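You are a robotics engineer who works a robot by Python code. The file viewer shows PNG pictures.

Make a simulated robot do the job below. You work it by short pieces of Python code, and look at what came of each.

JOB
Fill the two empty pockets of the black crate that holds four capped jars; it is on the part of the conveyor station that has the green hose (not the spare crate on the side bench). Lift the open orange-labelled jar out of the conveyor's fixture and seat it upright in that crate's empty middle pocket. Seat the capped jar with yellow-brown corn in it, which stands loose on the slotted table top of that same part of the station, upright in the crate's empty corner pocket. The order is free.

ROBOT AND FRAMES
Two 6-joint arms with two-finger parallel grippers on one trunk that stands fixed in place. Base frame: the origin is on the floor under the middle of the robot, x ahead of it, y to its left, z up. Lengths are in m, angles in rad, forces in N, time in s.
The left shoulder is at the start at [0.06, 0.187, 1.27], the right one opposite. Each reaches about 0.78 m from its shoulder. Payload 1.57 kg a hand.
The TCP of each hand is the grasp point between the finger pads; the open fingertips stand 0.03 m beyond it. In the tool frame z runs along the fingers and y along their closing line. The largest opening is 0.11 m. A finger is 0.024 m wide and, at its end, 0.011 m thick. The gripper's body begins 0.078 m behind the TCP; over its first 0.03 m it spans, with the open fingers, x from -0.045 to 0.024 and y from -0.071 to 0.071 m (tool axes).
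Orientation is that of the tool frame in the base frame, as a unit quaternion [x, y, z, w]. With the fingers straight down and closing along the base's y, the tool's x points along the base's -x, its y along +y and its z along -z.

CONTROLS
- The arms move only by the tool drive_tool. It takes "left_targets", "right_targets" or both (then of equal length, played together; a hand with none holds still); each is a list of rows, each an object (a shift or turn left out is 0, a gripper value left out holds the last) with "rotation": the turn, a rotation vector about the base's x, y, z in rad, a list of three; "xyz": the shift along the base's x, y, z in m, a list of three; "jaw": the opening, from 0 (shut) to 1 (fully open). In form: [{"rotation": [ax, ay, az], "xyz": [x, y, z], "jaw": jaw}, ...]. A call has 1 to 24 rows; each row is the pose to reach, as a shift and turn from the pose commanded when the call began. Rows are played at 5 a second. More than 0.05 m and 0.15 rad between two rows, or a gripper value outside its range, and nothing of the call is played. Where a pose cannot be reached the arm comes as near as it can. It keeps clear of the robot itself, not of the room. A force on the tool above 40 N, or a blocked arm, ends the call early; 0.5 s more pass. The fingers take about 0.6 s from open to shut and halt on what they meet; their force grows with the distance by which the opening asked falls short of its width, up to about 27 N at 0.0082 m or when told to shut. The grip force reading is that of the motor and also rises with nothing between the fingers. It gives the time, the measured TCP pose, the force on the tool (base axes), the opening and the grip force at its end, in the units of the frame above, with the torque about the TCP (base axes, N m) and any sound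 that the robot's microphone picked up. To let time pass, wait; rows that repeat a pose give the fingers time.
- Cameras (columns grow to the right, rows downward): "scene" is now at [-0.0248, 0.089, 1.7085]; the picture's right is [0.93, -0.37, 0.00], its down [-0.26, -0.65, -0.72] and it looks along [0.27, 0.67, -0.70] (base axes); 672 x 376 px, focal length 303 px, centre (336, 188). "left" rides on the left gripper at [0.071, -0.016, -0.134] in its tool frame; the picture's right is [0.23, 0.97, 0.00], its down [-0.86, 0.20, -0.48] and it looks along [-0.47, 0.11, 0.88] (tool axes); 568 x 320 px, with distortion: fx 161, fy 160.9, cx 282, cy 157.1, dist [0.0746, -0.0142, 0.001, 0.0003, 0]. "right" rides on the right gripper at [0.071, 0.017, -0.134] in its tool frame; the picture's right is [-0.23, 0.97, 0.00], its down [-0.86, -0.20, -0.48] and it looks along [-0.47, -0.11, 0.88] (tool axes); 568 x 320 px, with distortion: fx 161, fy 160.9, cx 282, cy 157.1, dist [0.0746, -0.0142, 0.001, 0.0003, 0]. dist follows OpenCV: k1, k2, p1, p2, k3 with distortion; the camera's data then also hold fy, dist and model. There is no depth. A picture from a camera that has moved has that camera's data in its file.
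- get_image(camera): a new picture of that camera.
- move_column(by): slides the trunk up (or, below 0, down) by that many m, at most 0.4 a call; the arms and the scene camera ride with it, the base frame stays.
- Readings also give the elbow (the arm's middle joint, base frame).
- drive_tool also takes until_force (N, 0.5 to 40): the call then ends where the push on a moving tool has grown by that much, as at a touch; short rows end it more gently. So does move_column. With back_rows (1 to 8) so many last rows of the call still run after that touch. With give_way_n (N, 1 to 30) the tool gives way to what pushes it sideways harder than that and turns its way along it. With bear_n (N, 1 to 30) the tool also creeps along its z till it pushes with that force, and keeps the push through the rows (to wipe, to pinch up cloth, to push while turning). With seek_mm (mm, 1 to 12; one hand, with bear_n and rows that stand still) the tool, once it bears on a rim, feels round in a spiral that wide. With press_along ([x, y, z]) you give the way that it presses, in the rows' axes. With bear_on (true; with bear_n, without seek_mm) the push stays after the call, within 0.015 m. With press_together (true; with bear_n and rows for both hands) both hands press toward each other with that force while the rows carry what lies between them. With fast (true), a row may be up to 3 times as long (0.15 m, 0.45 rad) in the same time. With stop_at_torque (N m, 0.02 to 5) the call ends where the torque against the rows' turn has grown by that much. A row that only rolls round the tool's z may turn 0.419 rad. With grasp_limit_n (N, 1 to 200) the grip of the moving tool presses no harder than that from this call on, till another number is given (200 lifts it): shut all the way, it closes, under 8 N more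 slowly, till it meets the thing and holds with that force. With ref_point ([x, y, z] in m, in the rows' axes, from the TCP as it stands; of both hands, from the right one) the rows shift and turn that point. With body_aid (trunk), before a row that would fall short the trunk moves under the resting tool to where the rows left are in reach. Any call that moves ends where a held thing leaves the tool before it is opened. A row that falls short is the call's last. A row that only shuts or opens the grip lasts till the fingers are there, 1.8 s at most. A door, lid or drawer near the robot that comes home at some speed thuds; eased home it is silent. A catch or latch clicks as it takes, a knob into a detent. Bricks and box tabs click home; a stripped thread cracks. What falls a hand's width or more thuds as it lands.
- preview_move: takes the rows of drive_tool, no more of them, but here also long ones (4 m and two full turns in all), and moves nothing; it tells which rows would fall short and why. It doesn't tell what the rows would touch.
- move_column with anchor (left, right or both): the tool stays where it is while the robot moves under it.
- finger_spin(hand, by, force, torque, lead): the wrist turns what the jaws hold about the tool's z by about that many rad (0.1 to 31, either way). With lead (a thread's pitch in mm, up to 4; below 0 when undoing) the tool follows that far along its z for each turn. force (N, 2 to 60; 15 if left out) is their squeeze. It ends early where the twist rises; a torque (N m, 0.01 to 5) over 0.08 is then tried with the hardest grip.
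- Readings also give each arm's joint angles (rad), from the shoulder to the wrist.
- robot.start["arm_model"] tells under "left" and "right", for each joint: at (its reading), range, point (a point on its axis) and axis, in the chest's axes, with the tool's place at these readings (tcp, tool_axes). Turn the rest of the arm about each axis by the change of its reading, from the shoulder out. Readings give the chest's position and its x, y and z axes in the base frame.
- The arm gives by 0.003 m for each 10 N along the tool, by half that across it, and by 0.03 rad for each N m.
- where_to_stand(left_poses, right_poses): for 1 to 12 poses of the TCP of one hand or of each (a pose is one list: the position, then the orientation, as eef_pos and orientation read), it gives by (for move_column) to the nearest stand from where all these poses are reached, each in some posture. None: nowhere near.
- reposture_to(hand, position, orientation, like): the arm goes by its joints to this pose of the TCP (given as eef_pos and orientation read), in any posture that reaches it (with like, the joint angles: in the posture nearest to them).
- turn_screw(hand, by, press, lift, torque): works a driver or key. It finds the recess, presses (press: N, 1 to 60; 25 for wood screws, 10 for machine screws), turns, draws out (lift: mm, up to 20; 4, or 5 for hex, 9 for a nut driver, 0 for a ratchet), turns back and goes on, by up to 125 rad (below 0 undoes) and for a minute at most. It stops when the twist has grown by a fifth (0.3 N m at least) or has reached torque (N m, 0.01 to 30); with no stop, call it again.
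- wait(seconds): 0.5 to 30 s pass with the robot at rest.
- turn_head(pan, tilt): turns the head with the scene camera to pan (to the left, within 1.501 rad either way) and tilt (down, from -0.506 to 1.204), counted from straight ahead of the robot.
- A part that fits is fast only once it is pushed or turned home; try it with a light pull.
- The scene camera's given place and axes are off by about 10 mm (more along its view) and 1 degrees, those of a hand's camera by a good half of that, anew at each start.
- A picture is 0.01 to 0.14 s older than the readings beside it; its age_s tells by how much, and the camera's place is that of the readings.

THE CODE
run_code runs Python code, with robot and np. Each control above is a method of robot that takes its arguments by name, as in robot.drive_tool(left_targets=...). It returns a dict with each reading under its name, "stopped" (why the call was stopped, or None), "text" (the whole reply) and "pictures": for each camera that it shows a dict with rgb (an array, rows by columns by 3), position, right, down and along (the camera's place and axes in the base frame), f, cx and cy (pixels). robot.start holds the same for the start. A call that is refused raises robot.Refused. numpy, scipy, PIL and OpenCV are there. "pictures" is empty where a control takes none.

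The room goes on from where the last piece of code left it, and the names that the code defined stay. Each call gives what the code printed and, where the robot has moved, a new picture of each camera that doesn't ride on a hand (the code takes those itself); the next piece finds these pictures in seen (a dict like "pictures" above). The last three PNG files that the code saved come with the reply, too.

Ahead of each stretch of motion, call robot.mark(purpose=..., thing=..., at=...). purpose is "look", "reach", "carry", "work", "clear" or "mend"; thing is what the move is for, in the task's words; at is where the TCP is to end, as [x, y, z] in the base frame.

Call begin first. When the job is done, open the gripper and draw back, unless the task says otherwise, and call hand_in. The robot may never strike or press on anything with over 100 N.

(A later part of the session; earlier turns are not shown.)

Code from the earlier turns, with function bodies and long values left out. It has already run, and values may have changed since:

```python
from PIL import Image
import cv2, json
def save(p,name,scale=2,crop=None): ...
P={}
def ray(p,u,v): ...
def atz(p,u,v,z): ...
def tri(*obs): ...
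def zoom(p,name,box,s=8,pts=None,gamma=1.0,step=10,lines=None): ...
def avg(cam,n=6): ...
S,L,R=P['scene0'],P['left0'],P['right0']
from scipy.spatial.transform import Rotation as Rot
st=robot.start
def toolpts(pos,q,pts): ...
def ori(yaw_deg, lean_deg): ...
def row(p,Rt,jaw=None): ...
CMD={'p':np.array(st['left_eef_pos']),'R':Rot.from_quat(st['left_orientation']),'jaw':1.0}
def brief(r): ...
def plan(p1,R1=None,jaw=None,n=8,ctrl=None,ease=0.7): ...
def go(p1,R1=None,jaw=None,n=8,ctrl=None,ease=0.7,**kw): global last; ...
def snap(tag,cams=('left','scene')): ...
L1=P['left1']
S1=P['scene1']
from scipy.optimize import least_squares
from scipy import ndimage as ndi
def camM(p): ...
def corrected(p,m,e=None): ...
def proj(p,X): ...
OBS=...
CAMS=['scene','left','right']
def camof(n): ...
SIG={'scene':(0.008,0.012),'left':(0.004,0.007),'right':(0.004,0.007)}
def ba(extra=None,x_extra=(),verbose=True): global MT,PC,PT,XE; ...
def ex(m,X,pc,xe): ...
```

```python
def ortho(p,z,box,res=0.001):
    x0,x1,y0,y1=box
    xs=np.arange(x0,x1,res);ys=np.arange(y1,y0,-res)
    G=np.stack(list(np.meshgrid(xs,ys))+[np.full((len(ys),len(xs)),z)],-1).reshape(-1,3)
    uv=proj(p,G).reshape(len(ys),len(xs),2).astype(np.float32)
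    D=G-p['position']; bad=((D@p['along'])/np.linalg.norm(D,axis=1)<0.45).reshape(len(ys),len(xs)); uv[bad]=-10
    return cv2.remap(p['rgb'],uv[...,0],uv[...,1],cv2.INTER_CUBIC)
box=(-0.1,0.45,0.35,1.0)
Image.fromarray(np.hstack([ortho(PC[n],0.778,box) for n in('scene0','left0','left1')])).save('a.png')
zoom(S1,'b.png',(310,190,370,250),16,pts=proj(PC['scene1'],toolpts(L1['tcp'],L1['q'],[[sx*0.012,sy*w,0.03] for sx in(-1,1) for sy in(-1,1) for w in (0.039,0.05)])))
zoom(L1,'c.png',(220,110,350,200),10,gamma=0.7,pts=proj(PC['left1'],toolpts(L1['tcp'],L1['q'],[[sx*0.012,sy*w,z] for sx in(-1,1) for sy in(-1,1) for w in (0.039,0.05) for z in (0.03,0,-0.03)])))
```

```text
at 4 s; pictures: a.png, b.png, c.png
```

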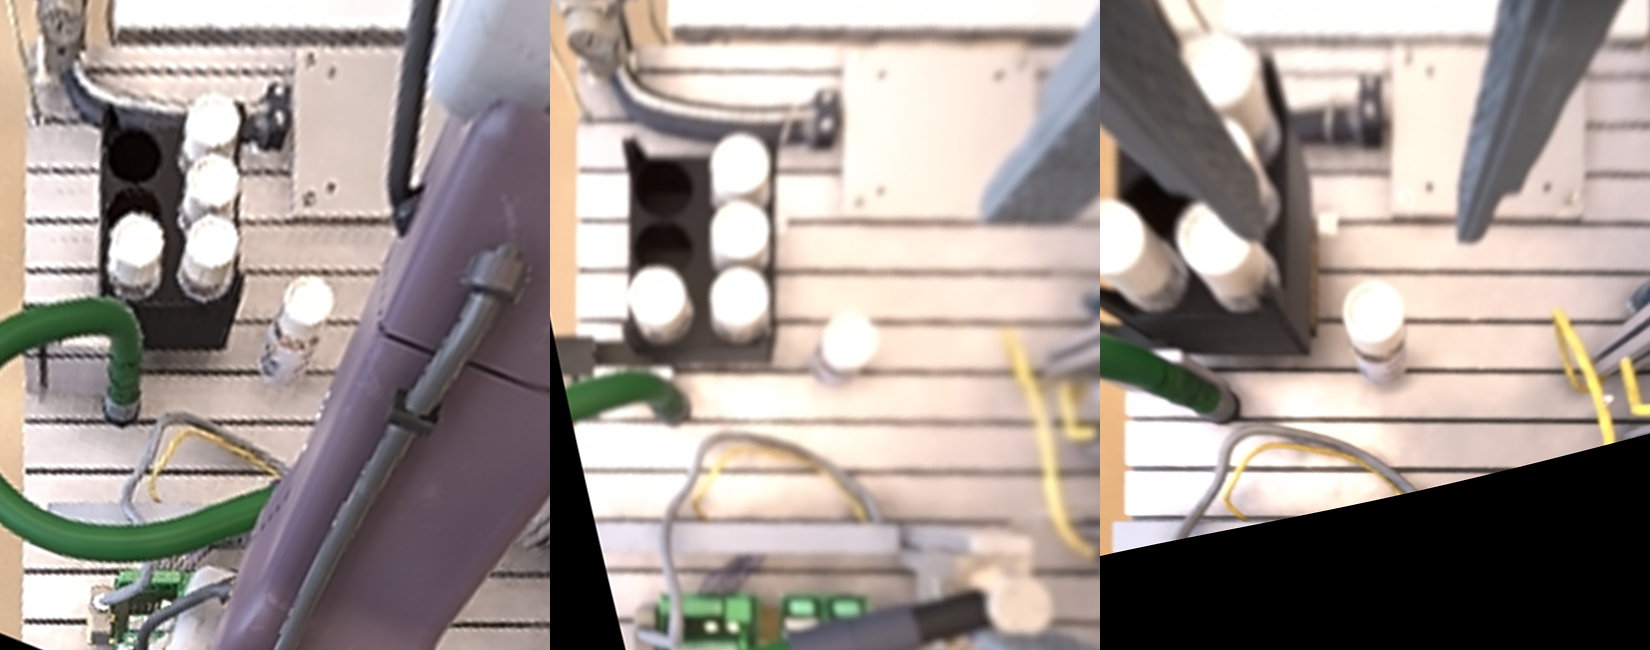

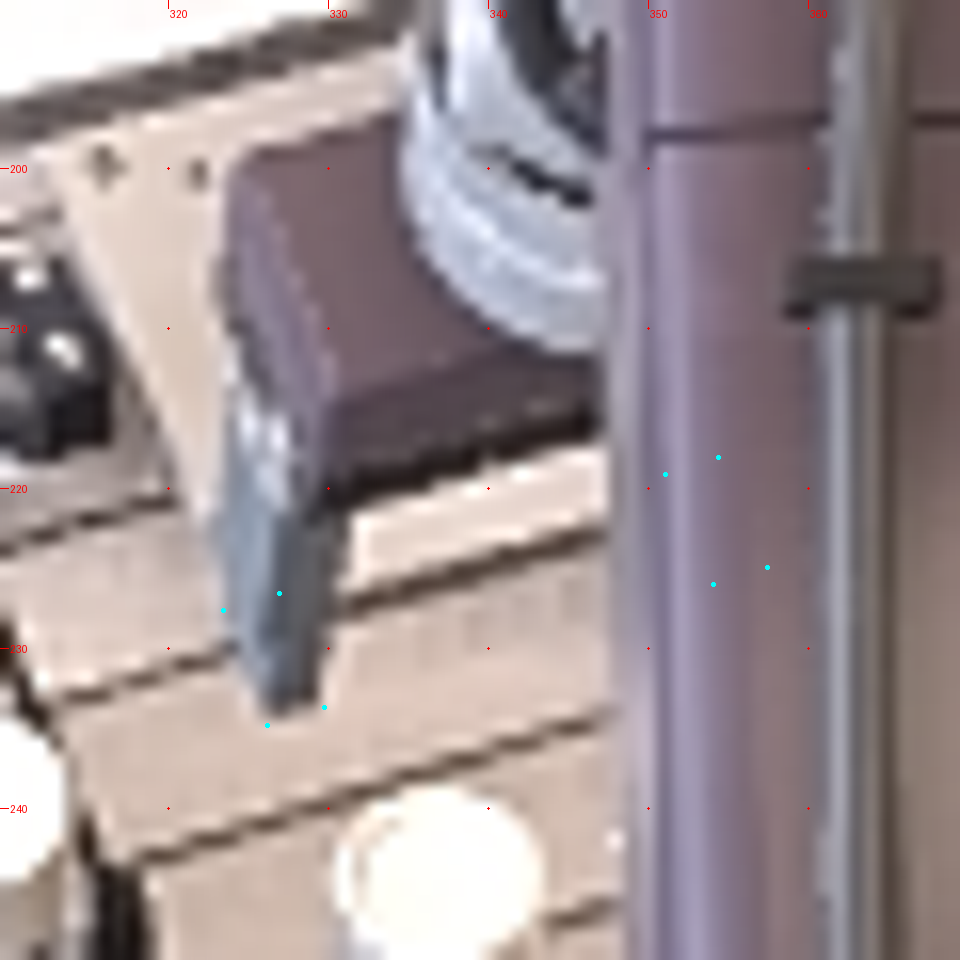

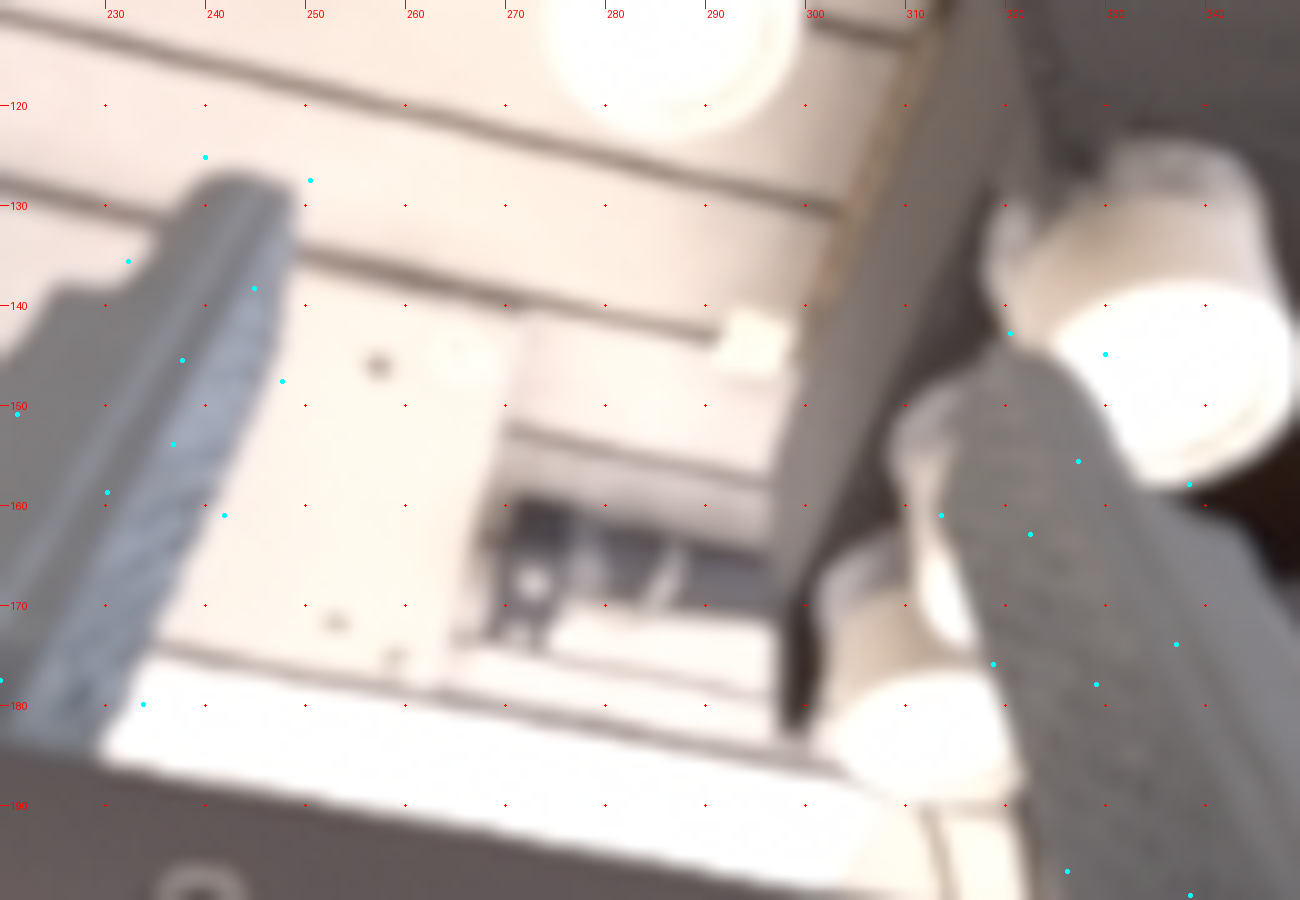

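```python
def slots(p,z=0.778,y0=0.629,xr=(-0.06,0.42),ks=range(-3,6)):
    g=p['rgb'].astype(float).mean(2);out=[]
    dy=np.arange(-0.016,0.0161,0.0005)
    for k in ks:
        for x in np.arange(xr[0],xr[1],0.025):
            pr=[]
            ok=True
            for dx in np.linspace(-0.008,0.008,9):
                G=np.stack([np.full_like(dy,x+dx),y0+0.05*k+dy,np.full_like(dy,z)],1)
                D=G[0]-p['position']
                if D@p['along']/np.linalg.norm(D)<0.5: ok=False;break
                uv=proj(p,G)
                if uv.min()<1 or uv[:,0].max()>g.shape[1]-2 or uv[:,1].max()>g.shape[0]-2: ok=False;break
                pr.append(ndi.map_coordinates(g,[uv[:,1],uv[:,0]],order=1))
            if not ok: continue
            pr=np.array(pr);m=pr.mean(0);a=m[:10].mean();b=m[-10:].mean()
            if min(a,b)<150 or abs(a-b)>14 or pr[:,:12].std()>7 or pr[:,-12:].std()>7: continue
            d=np.linspace(a,b,len(m))-m
            if d.max()<35 or abs(dy[d.argmax()])>0.006 or np.ptp(dy[pr.argmin(1)])>0.005: continue
            w=np.clip(d-0.3*d.max(),0,None);c=(w*dy).sum()/w.sum()
            out.append((k,*proj(p,[x,y0+0.05*k+c,z])[0]))
    return np.array(out)
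def norm_xy(p,uv):
    uv=np.asarray(uv,float)
    if 'dist' in p:
        K=np.array([[p['f'],0,p['cx']],[0,p['fy'],p['cy']],[0,0,1]])
        return cv2.undistortPointsIter(uv.reshape(-1,1,2).copy(),K,np.array(p['dist'],float),None,None,(3,100,1e-9))[:,0]
    return (uv-[p['cx'],p['cy']])/p['f']
def onz(p,xy,z):
    d=xy[:,:1]*p['right']+xy[:,1:]*p['down']+p['along']
    return p['position']+d*((z-p['position'][2])/d[:,2:])
SL={n:slots(PC[n]) for n in('scene1','left0','left1','right0')}
print({n:len(v) for n,v in SL.items()})
SLN={n:norm_xy(P[n],v[:,1:]) for n,v in SL.items() if len(v)}
def ex(m,X,pc,xe):
    zs=np.array([X[n][2] for n in 'ABCD']);zp=np.array([X[n][2] for n in ('h1','h2')])
    r=[(zs-zs.mean())/0.001,(zp-zp.mean())/0.0005,(xe[3]-0.05)/0.0004]
    for n in SLN:
        G=onz(pc[n],SLN[n],xe[0]); r.append((G[:,1]-xe[1]-xe[2]*G[:,0]-xe[3]*SL[n][:,0])/0.0012)
    # finger pad centre lines at the tips
    for n,sy,uv in [('left1',-1,(248.2,138)),('left1',1,(316.3,152.5)),('left0',-1,(232.6,133.8)),('left0',1,(329.2,155))]:
        r.append((proj(pc[n],toolpts(P[n]['tcp'],P[n]['q'],[0,sy*P[n]['w']/2,0.029]))[0]-uv)/[0.6,1.2])
    r.append((proj(pc['scene1'],toolpts(L1['tcp'],L1['q'],[0.011,0.0445,0.029]))[0]-(327.5,234))/0.6)
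    return r
ba(ex,[0.778,0.629,0,0.05])
```

```text
{'scene1': 12, 'left0': 58, 'left1': 47, 'right0': 0}
cost 28.341528593364522 296
scene [-0.0118 -0.0018  0.0038 -0.0067 -0.004  -0.0053] [0.0046 0.0035 0.0031 0.0034 0.0047 0.0043]
left [-0.0006 -0.0012 -0.0024 -0.0023  0.0035 -0.003 ] [0.0007 0.0009 0.0012 0.0025 0.0032 0.0041]
right [ 0.0026  0.0041  0.0047 -0.0056 -0.005   0.0048] [0.0034 0.0035 0.0038 0.0063 0.006  0.0055]
loose [0.1815 0.6365 0.8761] [0.0007 0.0017 0.0035] [0.0, 0.1, 0.1]
A [0.0257 0.6593 0.9182] [0.0011 0.0011 0.0018] [0.2, 0.5, 0.4]
B [0.0882 0.6588 0.9184] [0.0009 0.0012 0.0019] [0.3, 0.6, 0.5]
C [0.0896 0.7111 0.9179] [0.0011 0.0014 0.0021] [0.1, 0.0]
D [0.0902 0.7626 0.9171] [0.0011 0.0015 0.0019] [0.2, 0.3, 0.5]
pc [0.0251 0.7609 0.8799] [0.0014 0.0036 0.0057] [0.1, 0.1]
s1 [0.206  0.7975 0.7826] [0.0014 0.0036 0.0052] [0.2, 0.2, 0.2]
h1 [0.228  0.8107 0.779 ] [0.0014 0.003  0.0043] [0.2, 0.2, 0.1]
h2 [0.2288 0.9258 0.779 ] [0.0018 0.0037 0.0043] [0.1, 0.0, 0.1]
s2 [0.208  0.9439 0.7755] [0.002  0.0047 0.0053] [0.3, 0.4, 0.3]
k1 [0.1708 0.8611 0.8039] [0.0015 0.0035 0.0044] [0.1, 0.1, 0.1]
k2 [0.1708 0.8873 0.804 ] [0.0016 0.0036 0.0044] [0.0, 0.0, 0.0]
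cb [0.1177 0.6321 0.8112] [0.0009 0.0015 0.0036] [0.3, 0.3, 0.1]
horn [-9.000e-04  7.815e-01  9.132e-01] [0.0017 0.0043 0.0063] [0.8, 0.4]
led1 [0.4291 0.4466 0.9475] [0.0022 0.0018 0.0031] [0.2, 0.1, 0.2]
led2 [0.4289 0.54   0.9497] [0.0023 0.0021 0.0033] [0.3, 0.1, 0.5]
blk [0.4508 0.5101 0.9576] [0.0024 0.002  0.0032] [0.4, 0.2, 0.2]
blk2 [0.5488 0.4924 0.9579] [0.0038 0.0038 0.0049] [0.3, 0.2]
post [0.5444 0.5614 1.0138] [0.0036 0.0039 0.0041] [0.2, 0.1]
tag1 [0.4405 0.48   0.9516] [0.0023 0.0019 0.0032] [0.4, 0.3, 0.1]
scr [0.5434 0.3662 0.9618] [0.0042 0.0032 0.0057] [0.1, 0.1]
extra [ 0.7735  0.6313 -0.0038  0.0501] [0.0025 0.0011 0.0051 0.0002]
at 4 s; pictures: none, as the robot has not moved
```

```python
TH=np.linspace(0,2*np.pi,49)
def circ(c,r,z=None):
    z=c[2] if z is None else z
    return np.stack([c[0]+r*np.cos(TH),c[1]+r*np.sin(TH),np.full_like(TH,z)],1)
def jar(c,full=True):
    l=[circ(c,0.0205),circ(c,0.0205,c[2]-0.023),circ(c,0.0235,c[2]-0.036)]
    if full:l.append(circ(c,0.0225,c[2]-0.1))
    return l
M=jar(PT['loose'])+jar(PT['A'],0)+jar(PT['B'],0)+[circ((0.026,0.762,0.88),0.024),circ((0.026,0.7105,0.88),0.024)]
zoom(PC['scene1'],'a.png',(260,200,350,280),13,gamma=0.8,lines=[proj(PC['scene1'],c) for c in M])
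zoom(PC['left1'],'b.png',(260,65,400,180),9,lines=[proj(PC['left1'],c) for c in M])
zoom(PC['left0'],'c.png',(295,25,415,125),10,gamma=0.7,lines=[proj(PC['left0'],c) for c in M])
```

```text
at 4 s; pictures: a.png, b.png, c.png
```

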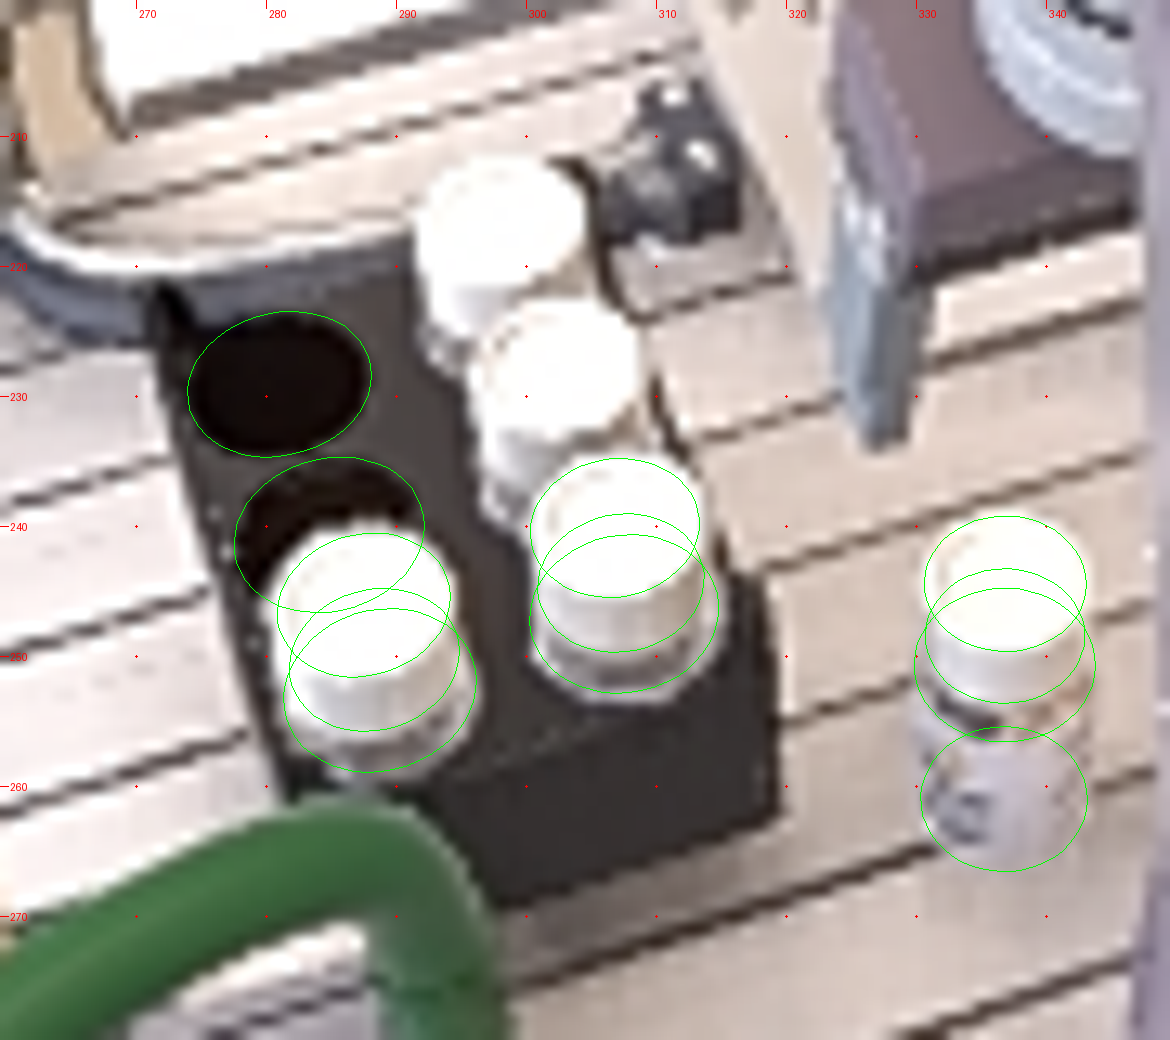

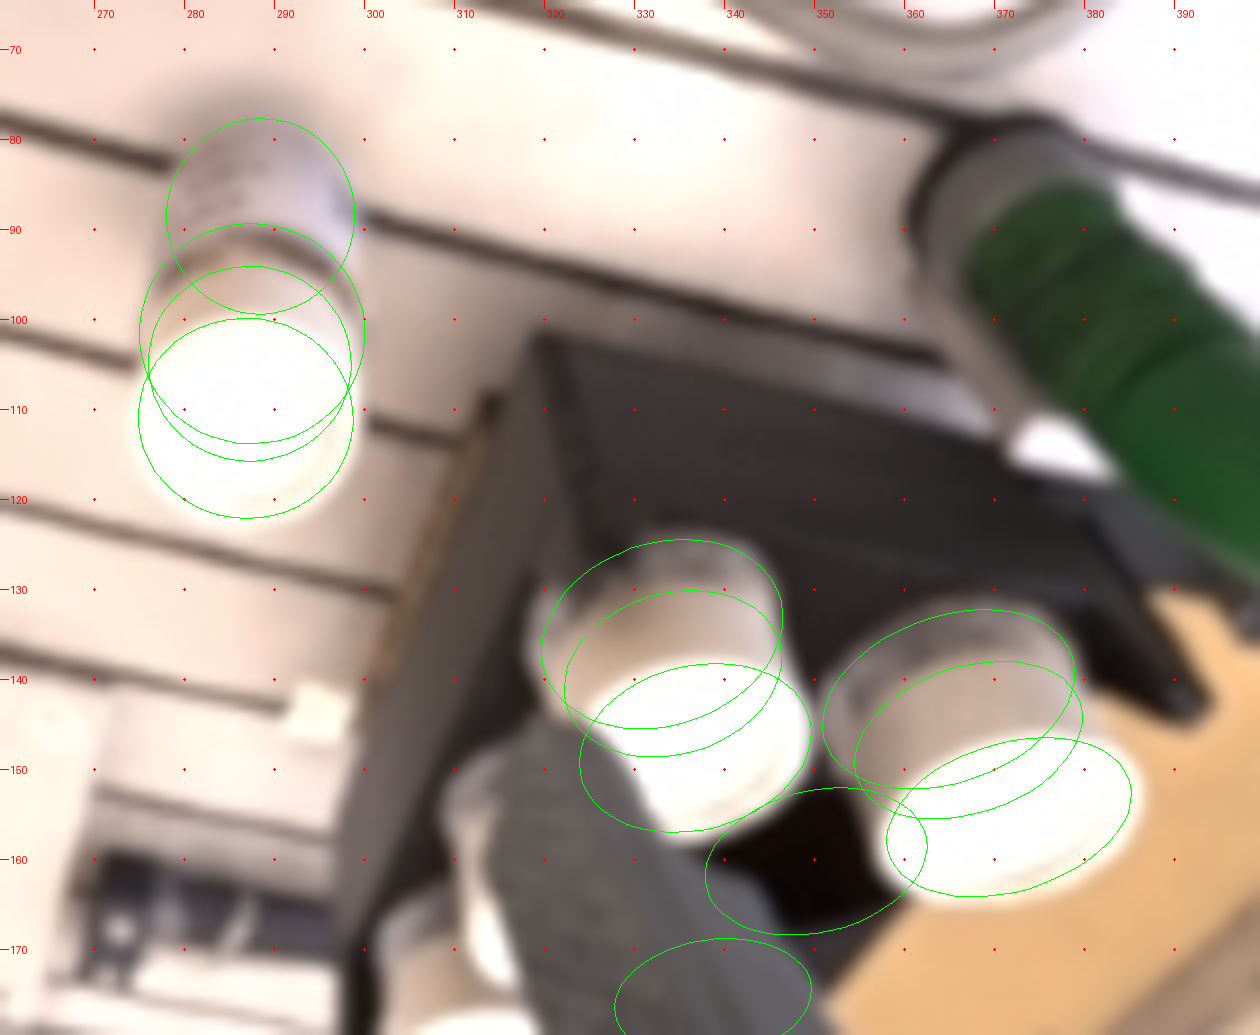

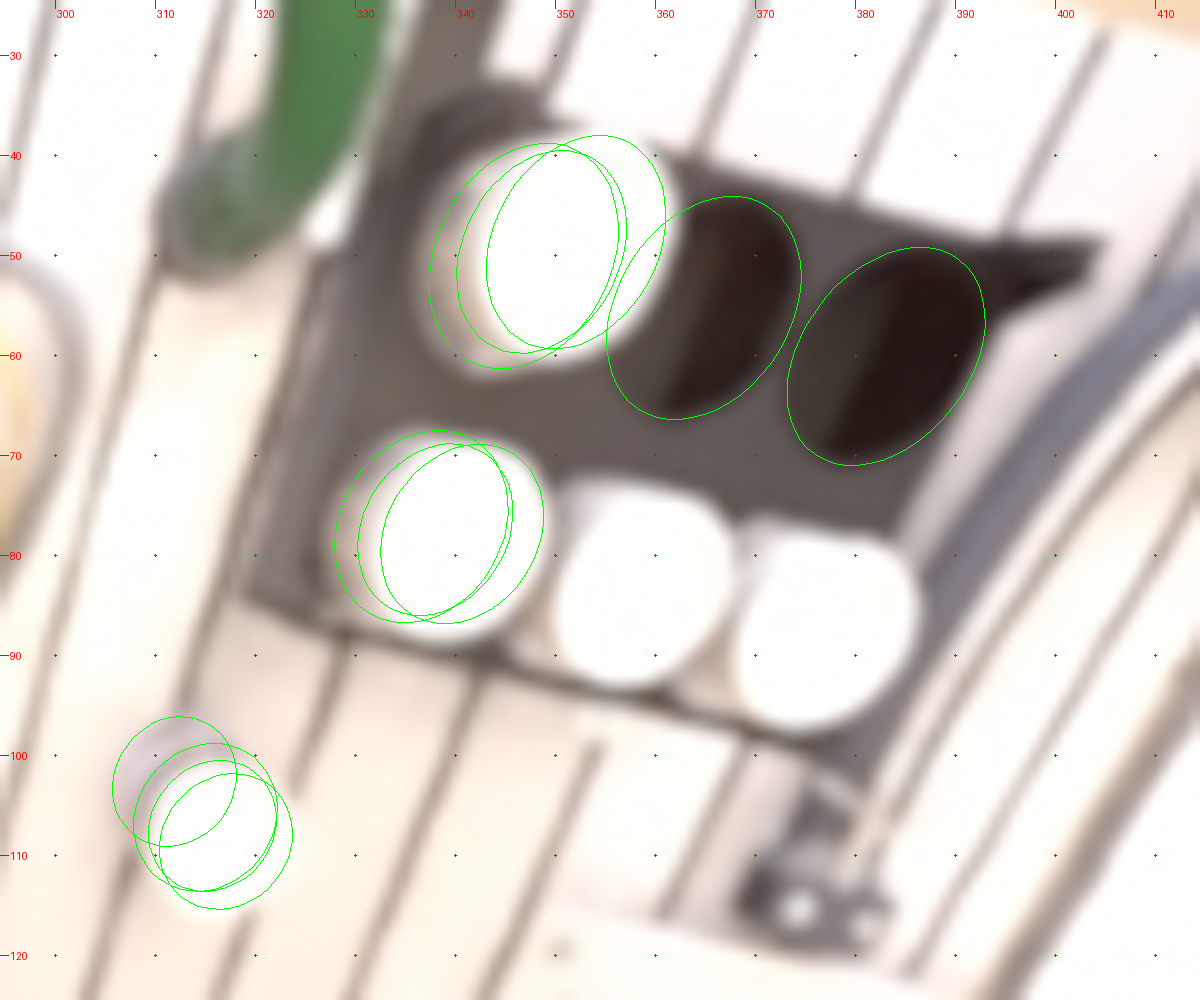

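```python
def sync(): CMD['p']=np.array(last['left_eef_pos'])
sync()
robot.mark(purpose='reach',thing='capped jar with yellow-brown corn',at=[0.1815,0.6314,0.884])
go((0.1815,0.6314,0.884),jaw=0.6,n=8)
snap('2')
def cor(n): 
    PC[n]=corrected(P[n],MT[camof(n)]); return PC[n]
cor('left2');cor('scene2')
save(P['left2'],'a.png',2.5)
zoom(PC['left2'],'b.png',(220,80,350,200),9,lines=[proj(PC['left2'],c) for c in M])
```

```text
{'stopped': None, 't': 6.6, 'left_eef_pos': [0.182, 0.6324, 0.8831], 'left_orientation': [0.702, -0.701, -0.092, -0.093], 'left_force': [-0.8, 0.6, -0.1], 'left_ft_torque': [-0.01, -0.02, -0.01], 'left_width': 0.0648, 'left_grasp_force': 0.1, 'left_joint angles': [1.26, 1.199, 0.0, 1.58, -0.628, 0.136, 0.927], 'chest position': [0.0014, 0.0027, 1.2697]}
  > left joints allow a turn about the tool's z of: [4.014, -2.094]
at 7 s; pictures: scene, a.png, b.png
```

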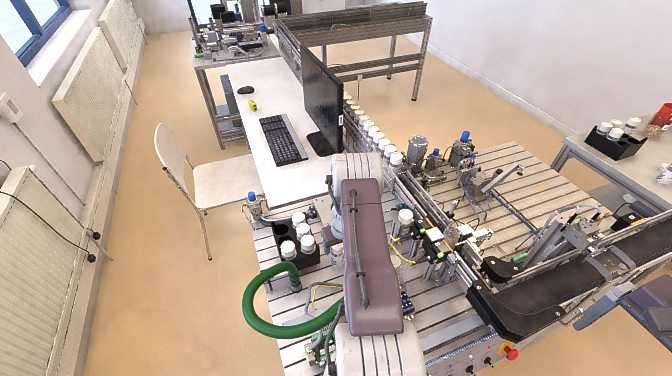

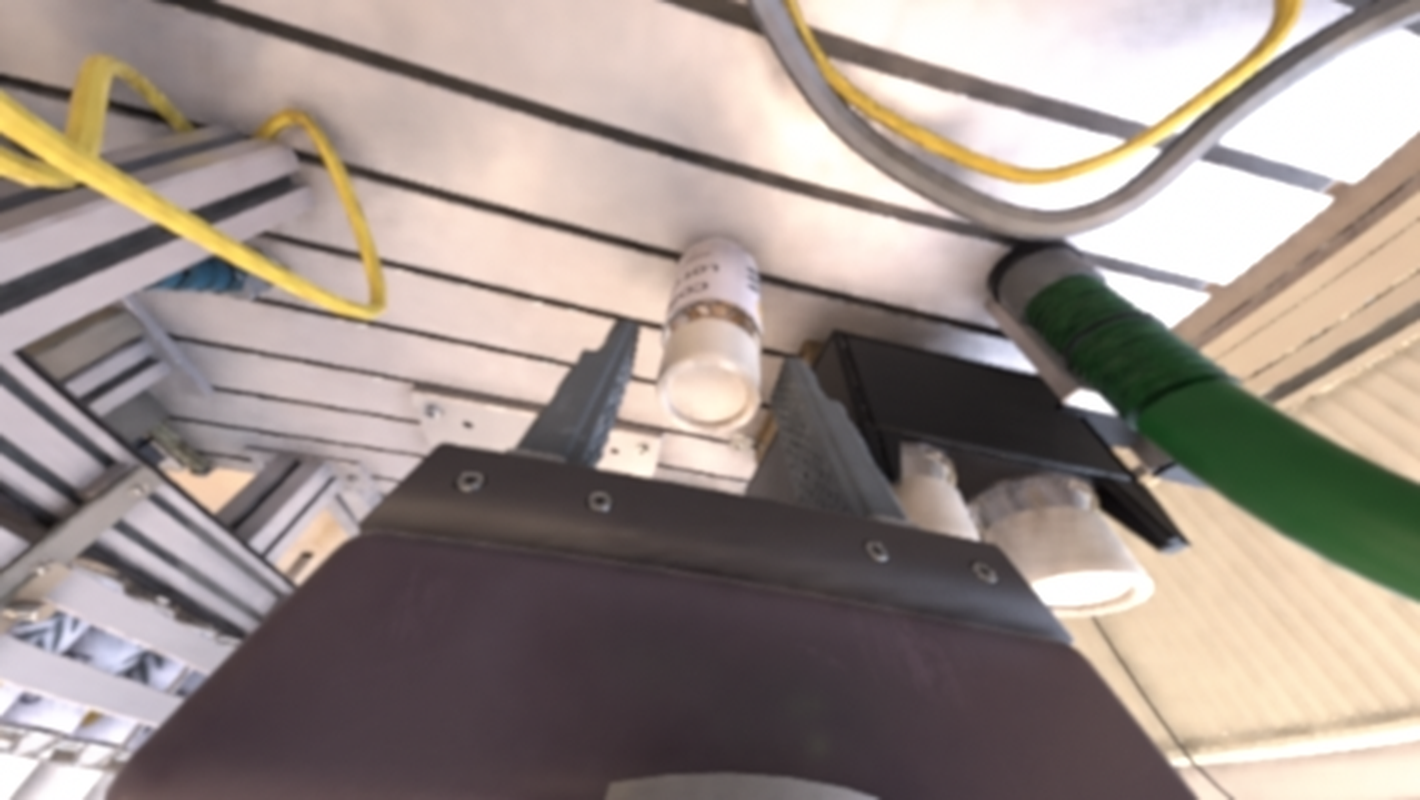

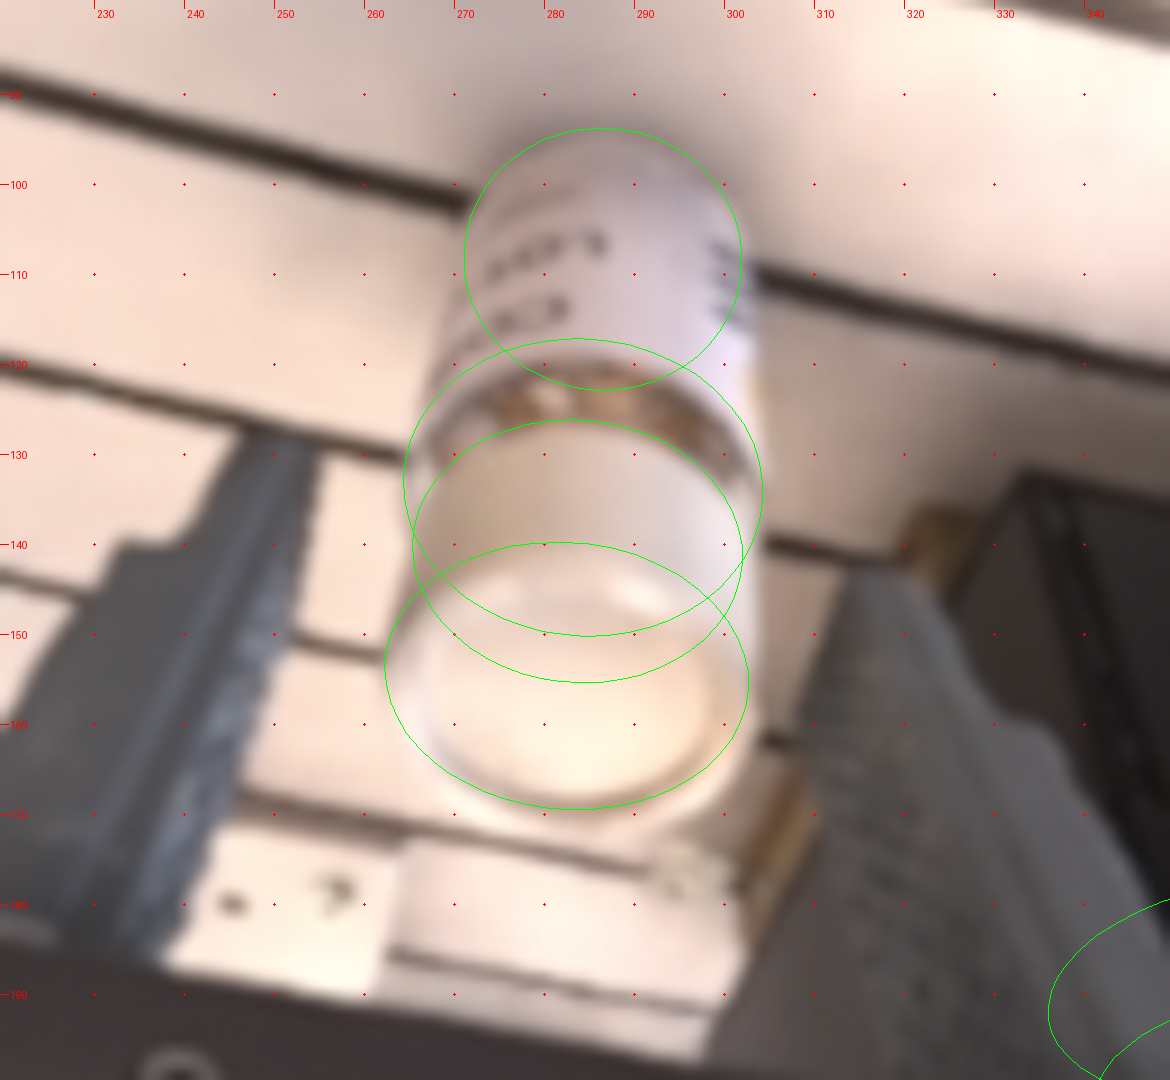

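```python
OBS['loose']['left2']=(283,158.3)
OBS['h1']['left2']=(245.3,180);OBS['s1']['left2']=(256.5,178.7);OBS['cb']['left2']=(333.3,131.5)
OBS['horn2']={'left1':(392.5,143.8),'left2':(469,218.5)}
SL['left2']=slots(PC['left2'],0.7735,0.6313);SL['scene2']=slots(PC['scene2'],0.7735,0.6313)
SLN={n:norm_xy(P[n],v[:,1:]) for n,v in SL.items() if len(v)}
print({n:len(v) for n,v in SL.items()})
ba(ex,[0.775,0.63,0,0.05])
zoom(PC['scene2'],'a.png',(360,140,540,340),6)
zoom(PC['left2'],'b.png',(310,110,490,260),7,gamma=0.7,lines=[proj(PC['left2'],c) for c in jar(PT['A'],0)+jar(PT['B'],0)])
```

```text
{'scene1': 12, 'left0': 58, 'left1': 47, 'right0': 0, 'left2': 25, 'scene2': 8}
cost 36.27764142563022 353
scene [-0.0132  0.0006  0.0057 -0.0034 -0.0031 -0.0081] [0.0045 0.0033 0.0027 0.0032 0.0047 0.0041]
left [-0.0009 -0.0026 -0.0031 -0.0067  0.0047 -0.0041] [0.0007 0.0008 0.0012 0.002  0.0032 0.0041]
right [ 0.0037  0.0039  0.0038 -0.0051 -0.0031  0.0046] [0.0035 0.0035 0.0036 0.0062 0.0057 0.0054]
loose [0.1813 0.6359 0.8786] [0.0005 0.0013 0.0019] [0.1, 0.0, 0.3, 0.2]
A [0.0261 0.6587 0.9197] [0.0009 0.0011 0.0017] [0.2, 0.5, 0.4]
B [0.0884 0.6583 0.9198] [0.0009 0.0012 0.0018] [0.3, 0.7, 0.5]
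C [0.0896 0.7107 0.9194] [0.001  0.0014 0.0019] [0.0, 0.0]
D [0.0902 0.762  0.9186] [0.0011 0.0014 0.0018] [0.1, 0.3, 0.5]
pc [0.0255 0.7598 0.8821] [0.0013 0.0035 0.0056] [0.1, 0.0]
s1 [0.2051 0.7955 0.7876] [0.0011 0.0024 0.0027] [0.1, 0.1, 0.3, 0.2]
h1 [0.2269 0.8075 0.7865] [0.0012 0.0024 0.0027] [0.2, 0.1, 0.3, 0.2]
h2 [0.2274 0.9213 0.7864] [0.0017 0.0027 0.0027] [0.1, 0.2, 0.3]
s2 [0.2071 0.9411 0.7808] [0.002  0.0045 0.0048] [0.3, 0.4, 0.4]
k1 [0.1705 0.8593 0.8081] [0.0015 0.0033 0.004 ] [0.1, 0.0, 0.1]
k2 [0.1704 0.8852 0.8083] [0.0016 0.0034 0.004 ] [0.0, 0.0, 0.0]
cb [0.1179 0.6315 0.8136] [0.0008 0.0012 0.0023] [0.4, 0.3, 0.2, 0.2]
horn [-5.000e-04  7.802e-01  9.152e-01] [0.0016 0.0042 0.0062] [0.8, 0.4]
led1 [0.428  0.4475 0.9502] [0.002  0.0018 0.0029] [0.2, 0.1, 0.2]
led2 [0.4277 0.5405 0.9525] [0.0021 0.0021 0.003 ] [0.3, 0.1, 0.5]
blk [0.4495 0.5107 0.9604] [0.0022 0.002  0.0029] [0.4, 0.1, 0.2]
blk2 [0.5475 0.4935 0.9603] [0.0036 0.0038 0.0047] [0.3, 0.2]
post [0.543  0.5623 1.0161] [0.0034 0.0039 0.0039] [0.2, 0.1]
tag1 [0.4394 0.4807 0.9544] [0.0021 0.0019 0.0029] [0.4, 0.3, 0.1]
scr [0.5424 0.3678 0.9638] [0.0041 0.0032 0.0056] [0.1, 0.1]
horn2 [-8.000e-04  6.355e-01  9.065e-01] [0.0018 0.0014 0.0015] [0.2, 0.1]
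extra [ 0.7768  0.6307 -0.0009  0.0499] [0.0018 0.0011 0.005  0.0002]
at 7 s; pictures: a.png, b.png
```

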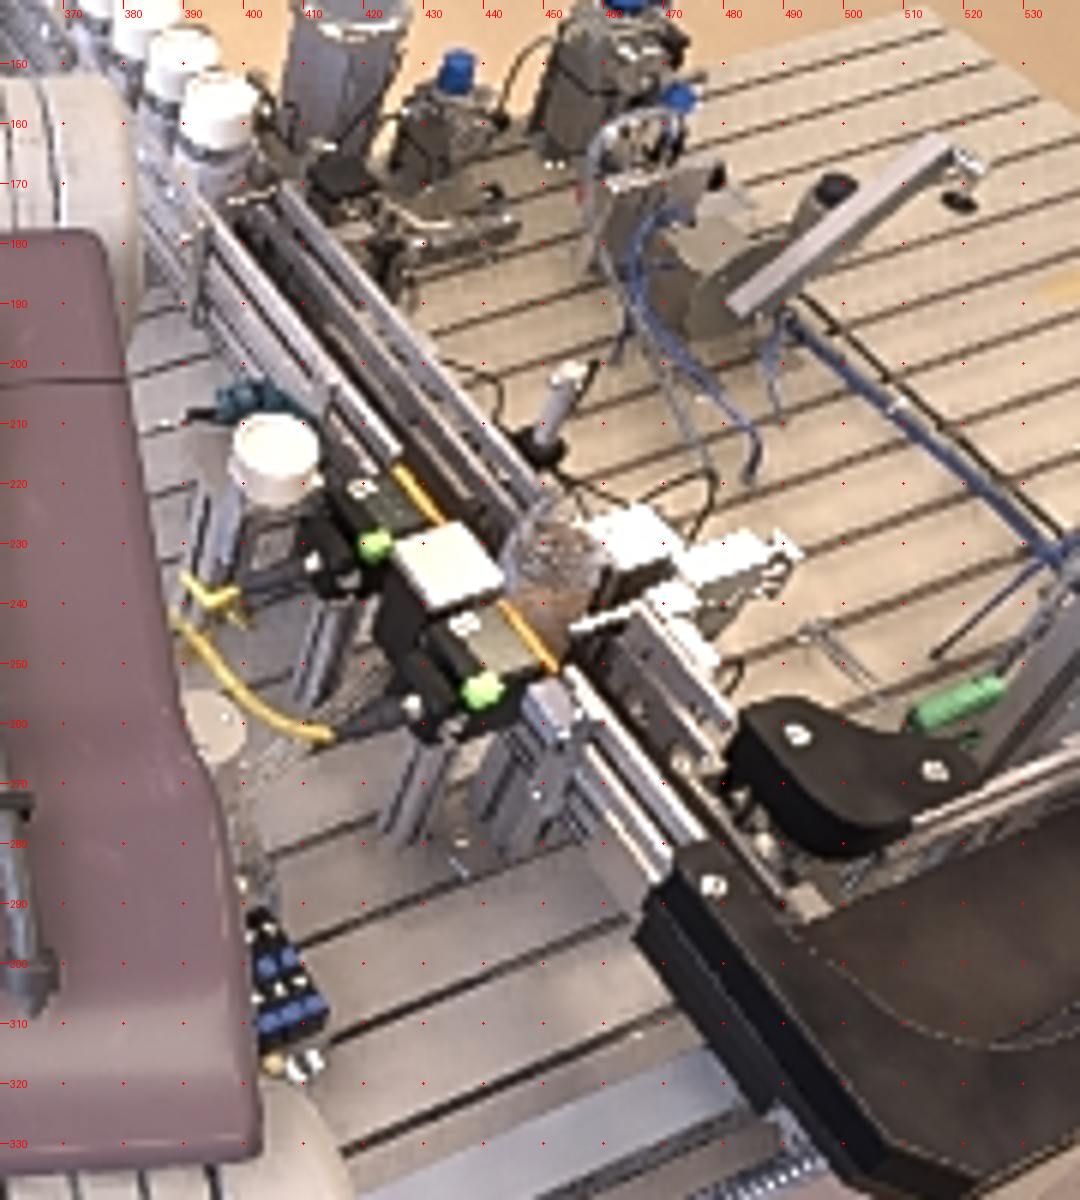

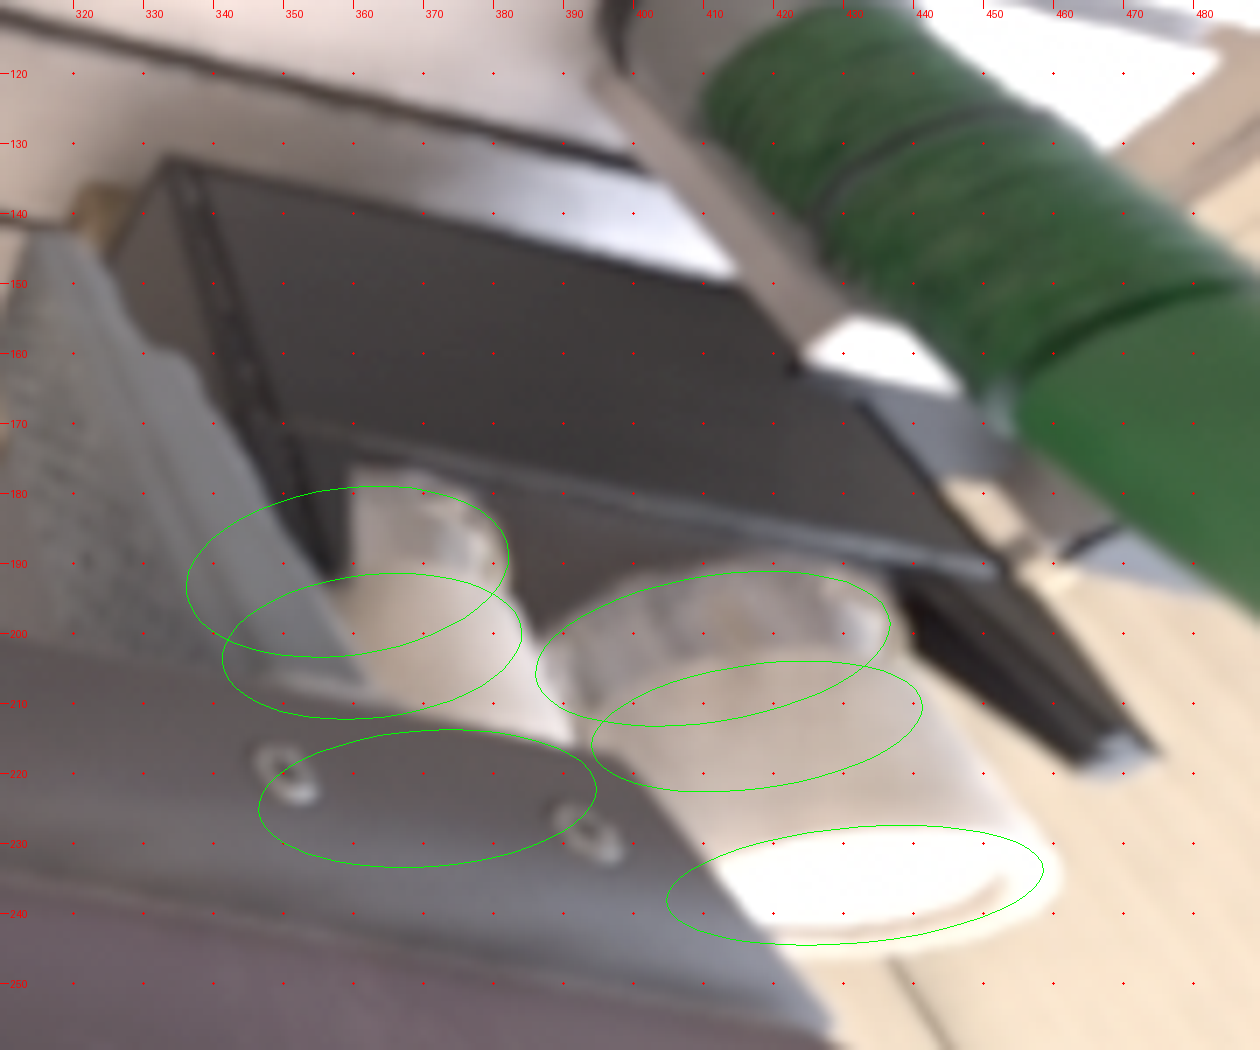

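```python
last=robot.drive_tool(left_targets=[{'jaw':0.0}],grasp_limit_n=24);CMD['jaw']=0.0;brief(last)
snap('3',('left',));cor('left3')
zoom(PC['left3'],'a.png',(220,80,350,200),9,lines=[proj(PC['left3'],c) for c in jar(PT['loose'])])
```

```text
{'stopped': None, 't': 7.9, 'left_eef_pos': [0.1821, 0.6328, 0.8833], 'left_orientation': [0.702, -0.701, -0.092, -0.091], 'left_force': [-0.5, 1.5, -0.4], 'left_ft_torque': [0.06, -0.01, 0.02], 'left_width': 0.0426, 'left_grasp_force': 23.3, 'left_joint angles': [1.26, 1.201, 0.0, 1.573, -0.59, 0.145, 0.888], 'chest position': [0.0014, 0.0027, 1.2697]}
  > left joints allow a turn about the tool's z of: [4.014, -2.094]
at 8 s; pictures: scene, a.png
```

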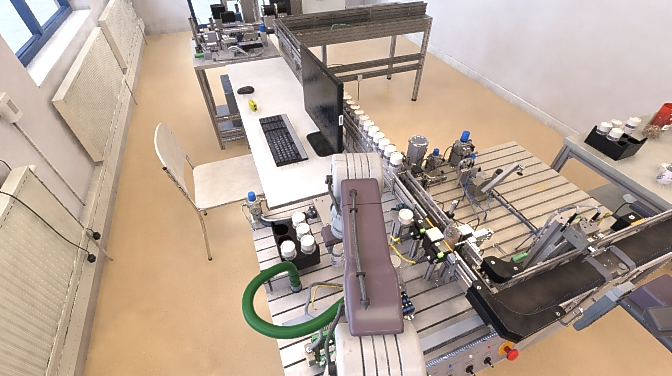

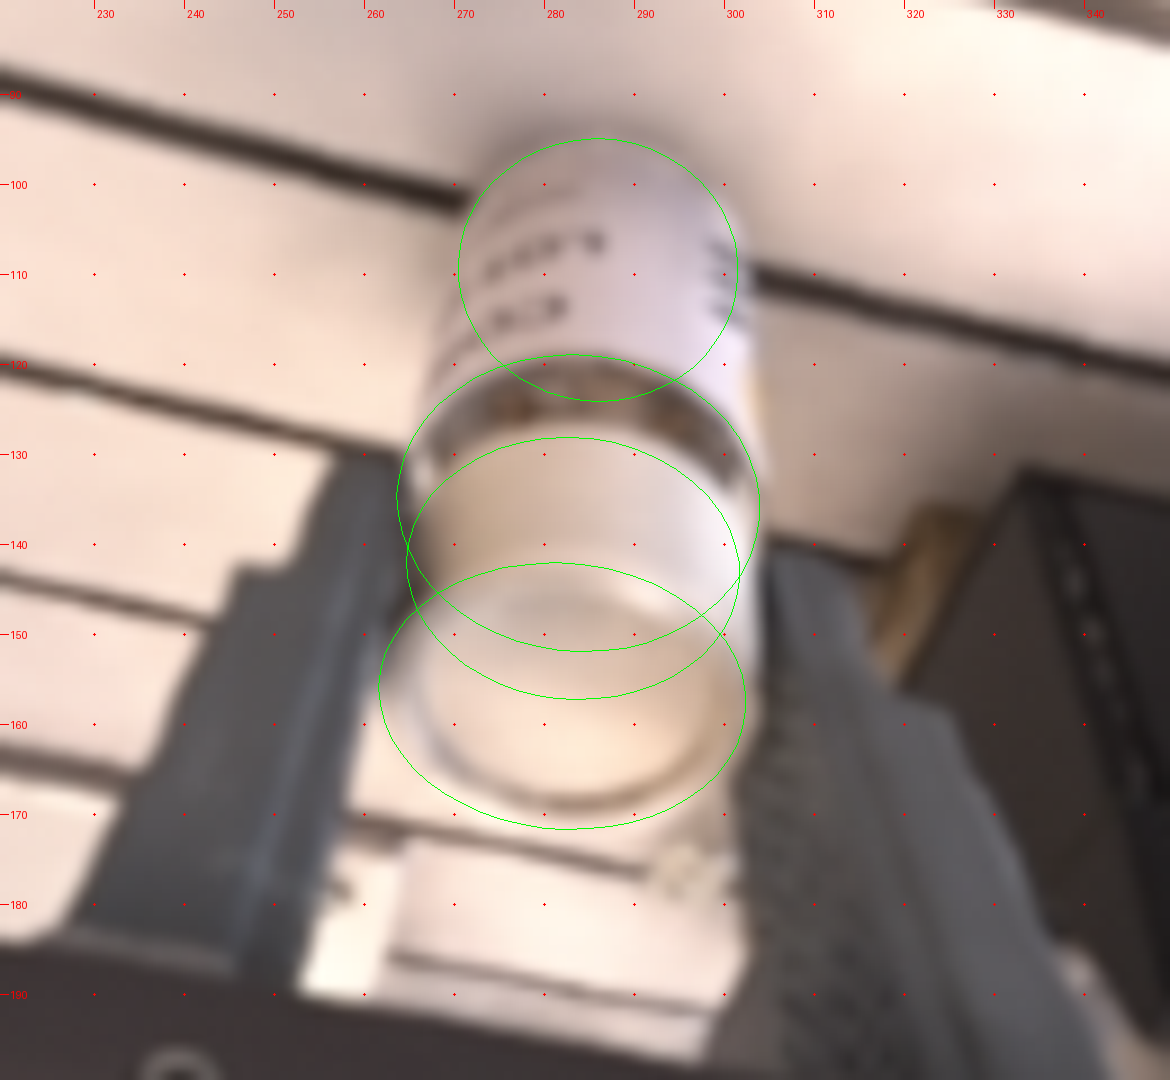

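```python
def toolray(n,u,v):
    o,d=ray(PC[n],u,v);Rt=Rot.from_quat(P[n]['q']);return Rt.inv().apply(o-P[n]['tcp']),Rt.inv().apply(d)
for uv in [(256.5,130),(251,142.5),(245.5,142),(236,165),(226.5,183),(312.5,142.5),(318.5,157),(325,159),(341,197)]:
    o,d=toolray('left3',*uv)
    print(uv,[(o+d*(x-o[0])/d[0]).round(4) for x in(0.012,0.009)])
Rg=Rot.from_quat(last['left_orientation']);pg=np.array(last['left_eef_pos'])
top_t=Rg.inv().apply(np.array([0.1811,0.6358,0.8786])-pg);bot_t=Rg.inv().apply(np.array([0.1811,0.6358,0.777])-pg)
print(top_t,bot_t)
O=ori(102,15)
def tcp_for(bottom,O,bt): return np.array(bottom)-O.apply(bt)
Rz=Rot.from_euler('z',12,degrees=True)
hov=tcp_for((0.026,0.7615,0.94),Rz*Rg,bot_t);fin=tcp_for((0.026,0.7615,0.815),Rz*Rg,bot_t);print(hov,fin)
sync()
rows,_=plan(hov,O,n=14,ctrl=[(0.182,0.633,1.06),(0.182,0.633,1.09),(0.06,0.73,1.07)])
for r_ in rows: print((np.array(r_['xyz'])+pg).round(3))
print(robot.preview_move(left_targets=rows+[dict(rows[-1],xyz=list(map(float,fin-pg)))])['text'])
```

```text
(256.5, 130) [array([ 0.012 , -0.0306,  0.0304]), array([ 0.009 , -0.0312,  0.0382])]
(251, 142.5) [array([ 0.012 , -0.031 , -0.0031]), array([ 0.009 , -0.0316,  0.0032])]
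(245.5, 142) [array([ 0.012 , -0.0356, -0.0045]), array([ 0.009 , -0.0364,  0.0017])]
(236, 165) [array([ 0.012 , -0.0345, -0.0427]), array([ 0.009 , -0.0353, -0.0383])]
(226.5, 183) [array([ 0.012 , -0.035 , -0.0623]), array([ 0.009 , -0.0358, -0.0588])]
(312.5, 142.5) [array([0.012 , 0.0329, 0.0306]), array([0.009 , 0.0353, 0.0385])]
(318.5, 157) [array([ 0.012 ,  0.0329, -0.0031]), array([0.009 , 0.0353, 0.0032])]
(325, 159) [array([ 0.012 ,  0.039 , -0.0044]), array([0.009 , 0.0417, 0.0018])]
(341, 197) [array([ 0.012 ,  0.0372, -0.0554]), array([ 0.009 ,  0.0398, -0.0516])]
[-0.00169526  0.00098952  0.00531384] [0.02436578 0.00086568 0.10351449]
[0.02760188 0.75877347 1.0463    ] [0.02760188 0.75877347 0.9213    ]
[0.182 0.633 0.894]
[0.182 0.633 0.91 ]
[0.182 0.633 0.932]
[0.181 0.634 0.959]
[0.179 0.635 0.99 ]
[0.173 0.64  1.022]
[0.158 0.652 1.051]
[0.133 0.672 1.065]
[0.108 0.693 1.068]
[0.084 0.712 1.066]
[0.063 0.729 1.061]
[0.047 0.742 1.056]
[0.035 0.752 1.051]
[0.028 0.759 1.046]
every row is in reach
at 8 s; pictures: scene
```

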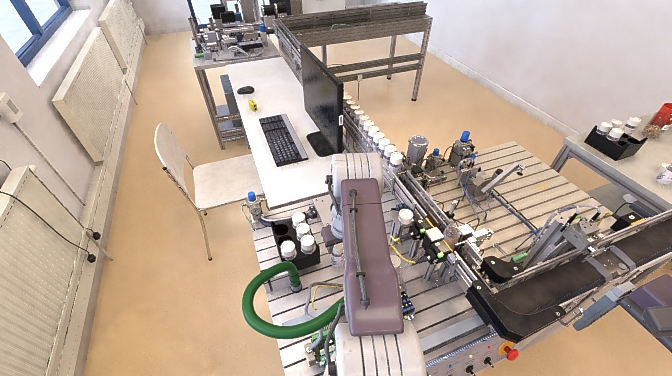

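```python
robot.mark(purpose='carry',thing='capped jar with yellow-brown corn',at=[float(x) for x in fin])
go(hov,O,n=16,ctrl=[(0.182,0.633,1.06),(0.182,0.633,1.09),(0.06,0.73,1.07)])
snap('4');cor('left4');cor('scene4')
def held(n,top_t,bot_t,spec):
    Rt=Rot.from_quat(P[n]['q']);a=P[n]['tcp']+Rt.apply(top_t);b=P[n]['tcp']+Rt.apply(bot_t)
    ax=(a-b)/np.linalg.norm(a-b);e1=np.cross([0,1,0],ax);e1/=np.linalg.norm(e1);e2=np.cross(ax,e1)
    return [a-ax*h+r*(np.cos(TH)[:,None]*e1+np.sin(TH)[:,None]*e2) for h,r in spec]
spec=[(0,0.0205),(0.036,0.0235),(0.1,0.0228)]
pk=[circ((0.026,0.7615,0.881),0.024),circ((0.026,0.710,0.881),0.024)]
M=held('left4',top_t,bot_t,spec)+pk+[circ(PT[k],0.0205) for k in 'ABCD']
save(P['left4'],'a.png',2.5)
zoom(PC['left4'],'b.png',(220,30,350,180),8,gamma=0.6,lines=[proj(PC['left4'],c) for c in M])
zoom(PC['left4'],'c.png',(220,30,350,180),8,gamma=0.8)
```

```text
{'stopped': None, 't': 12.1, 'left_eef_pos': [0.0277, 0.7595, 1.0471], 'left_orientation': [0.769, -0.626, -0.099, -0.081], 'left_force': [0.3, 0.4, -1.7], 'left_ft_torque': [0.01, 0.02, 0.01], 'left_width': 0.0426, 'left_grasp_force': 24.3, 'left_joint angles': [1.611, 1.101, 0.0, 0.946, -0.054, 0.84, 0.195], 'chest position': [0.0011, 0.0035, 1.2699]}
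  > left joints allow a turn about the tool's z of: [3.142, -2.793]
at 12 s; pictures: scene, a.png, b.png, c.png
```

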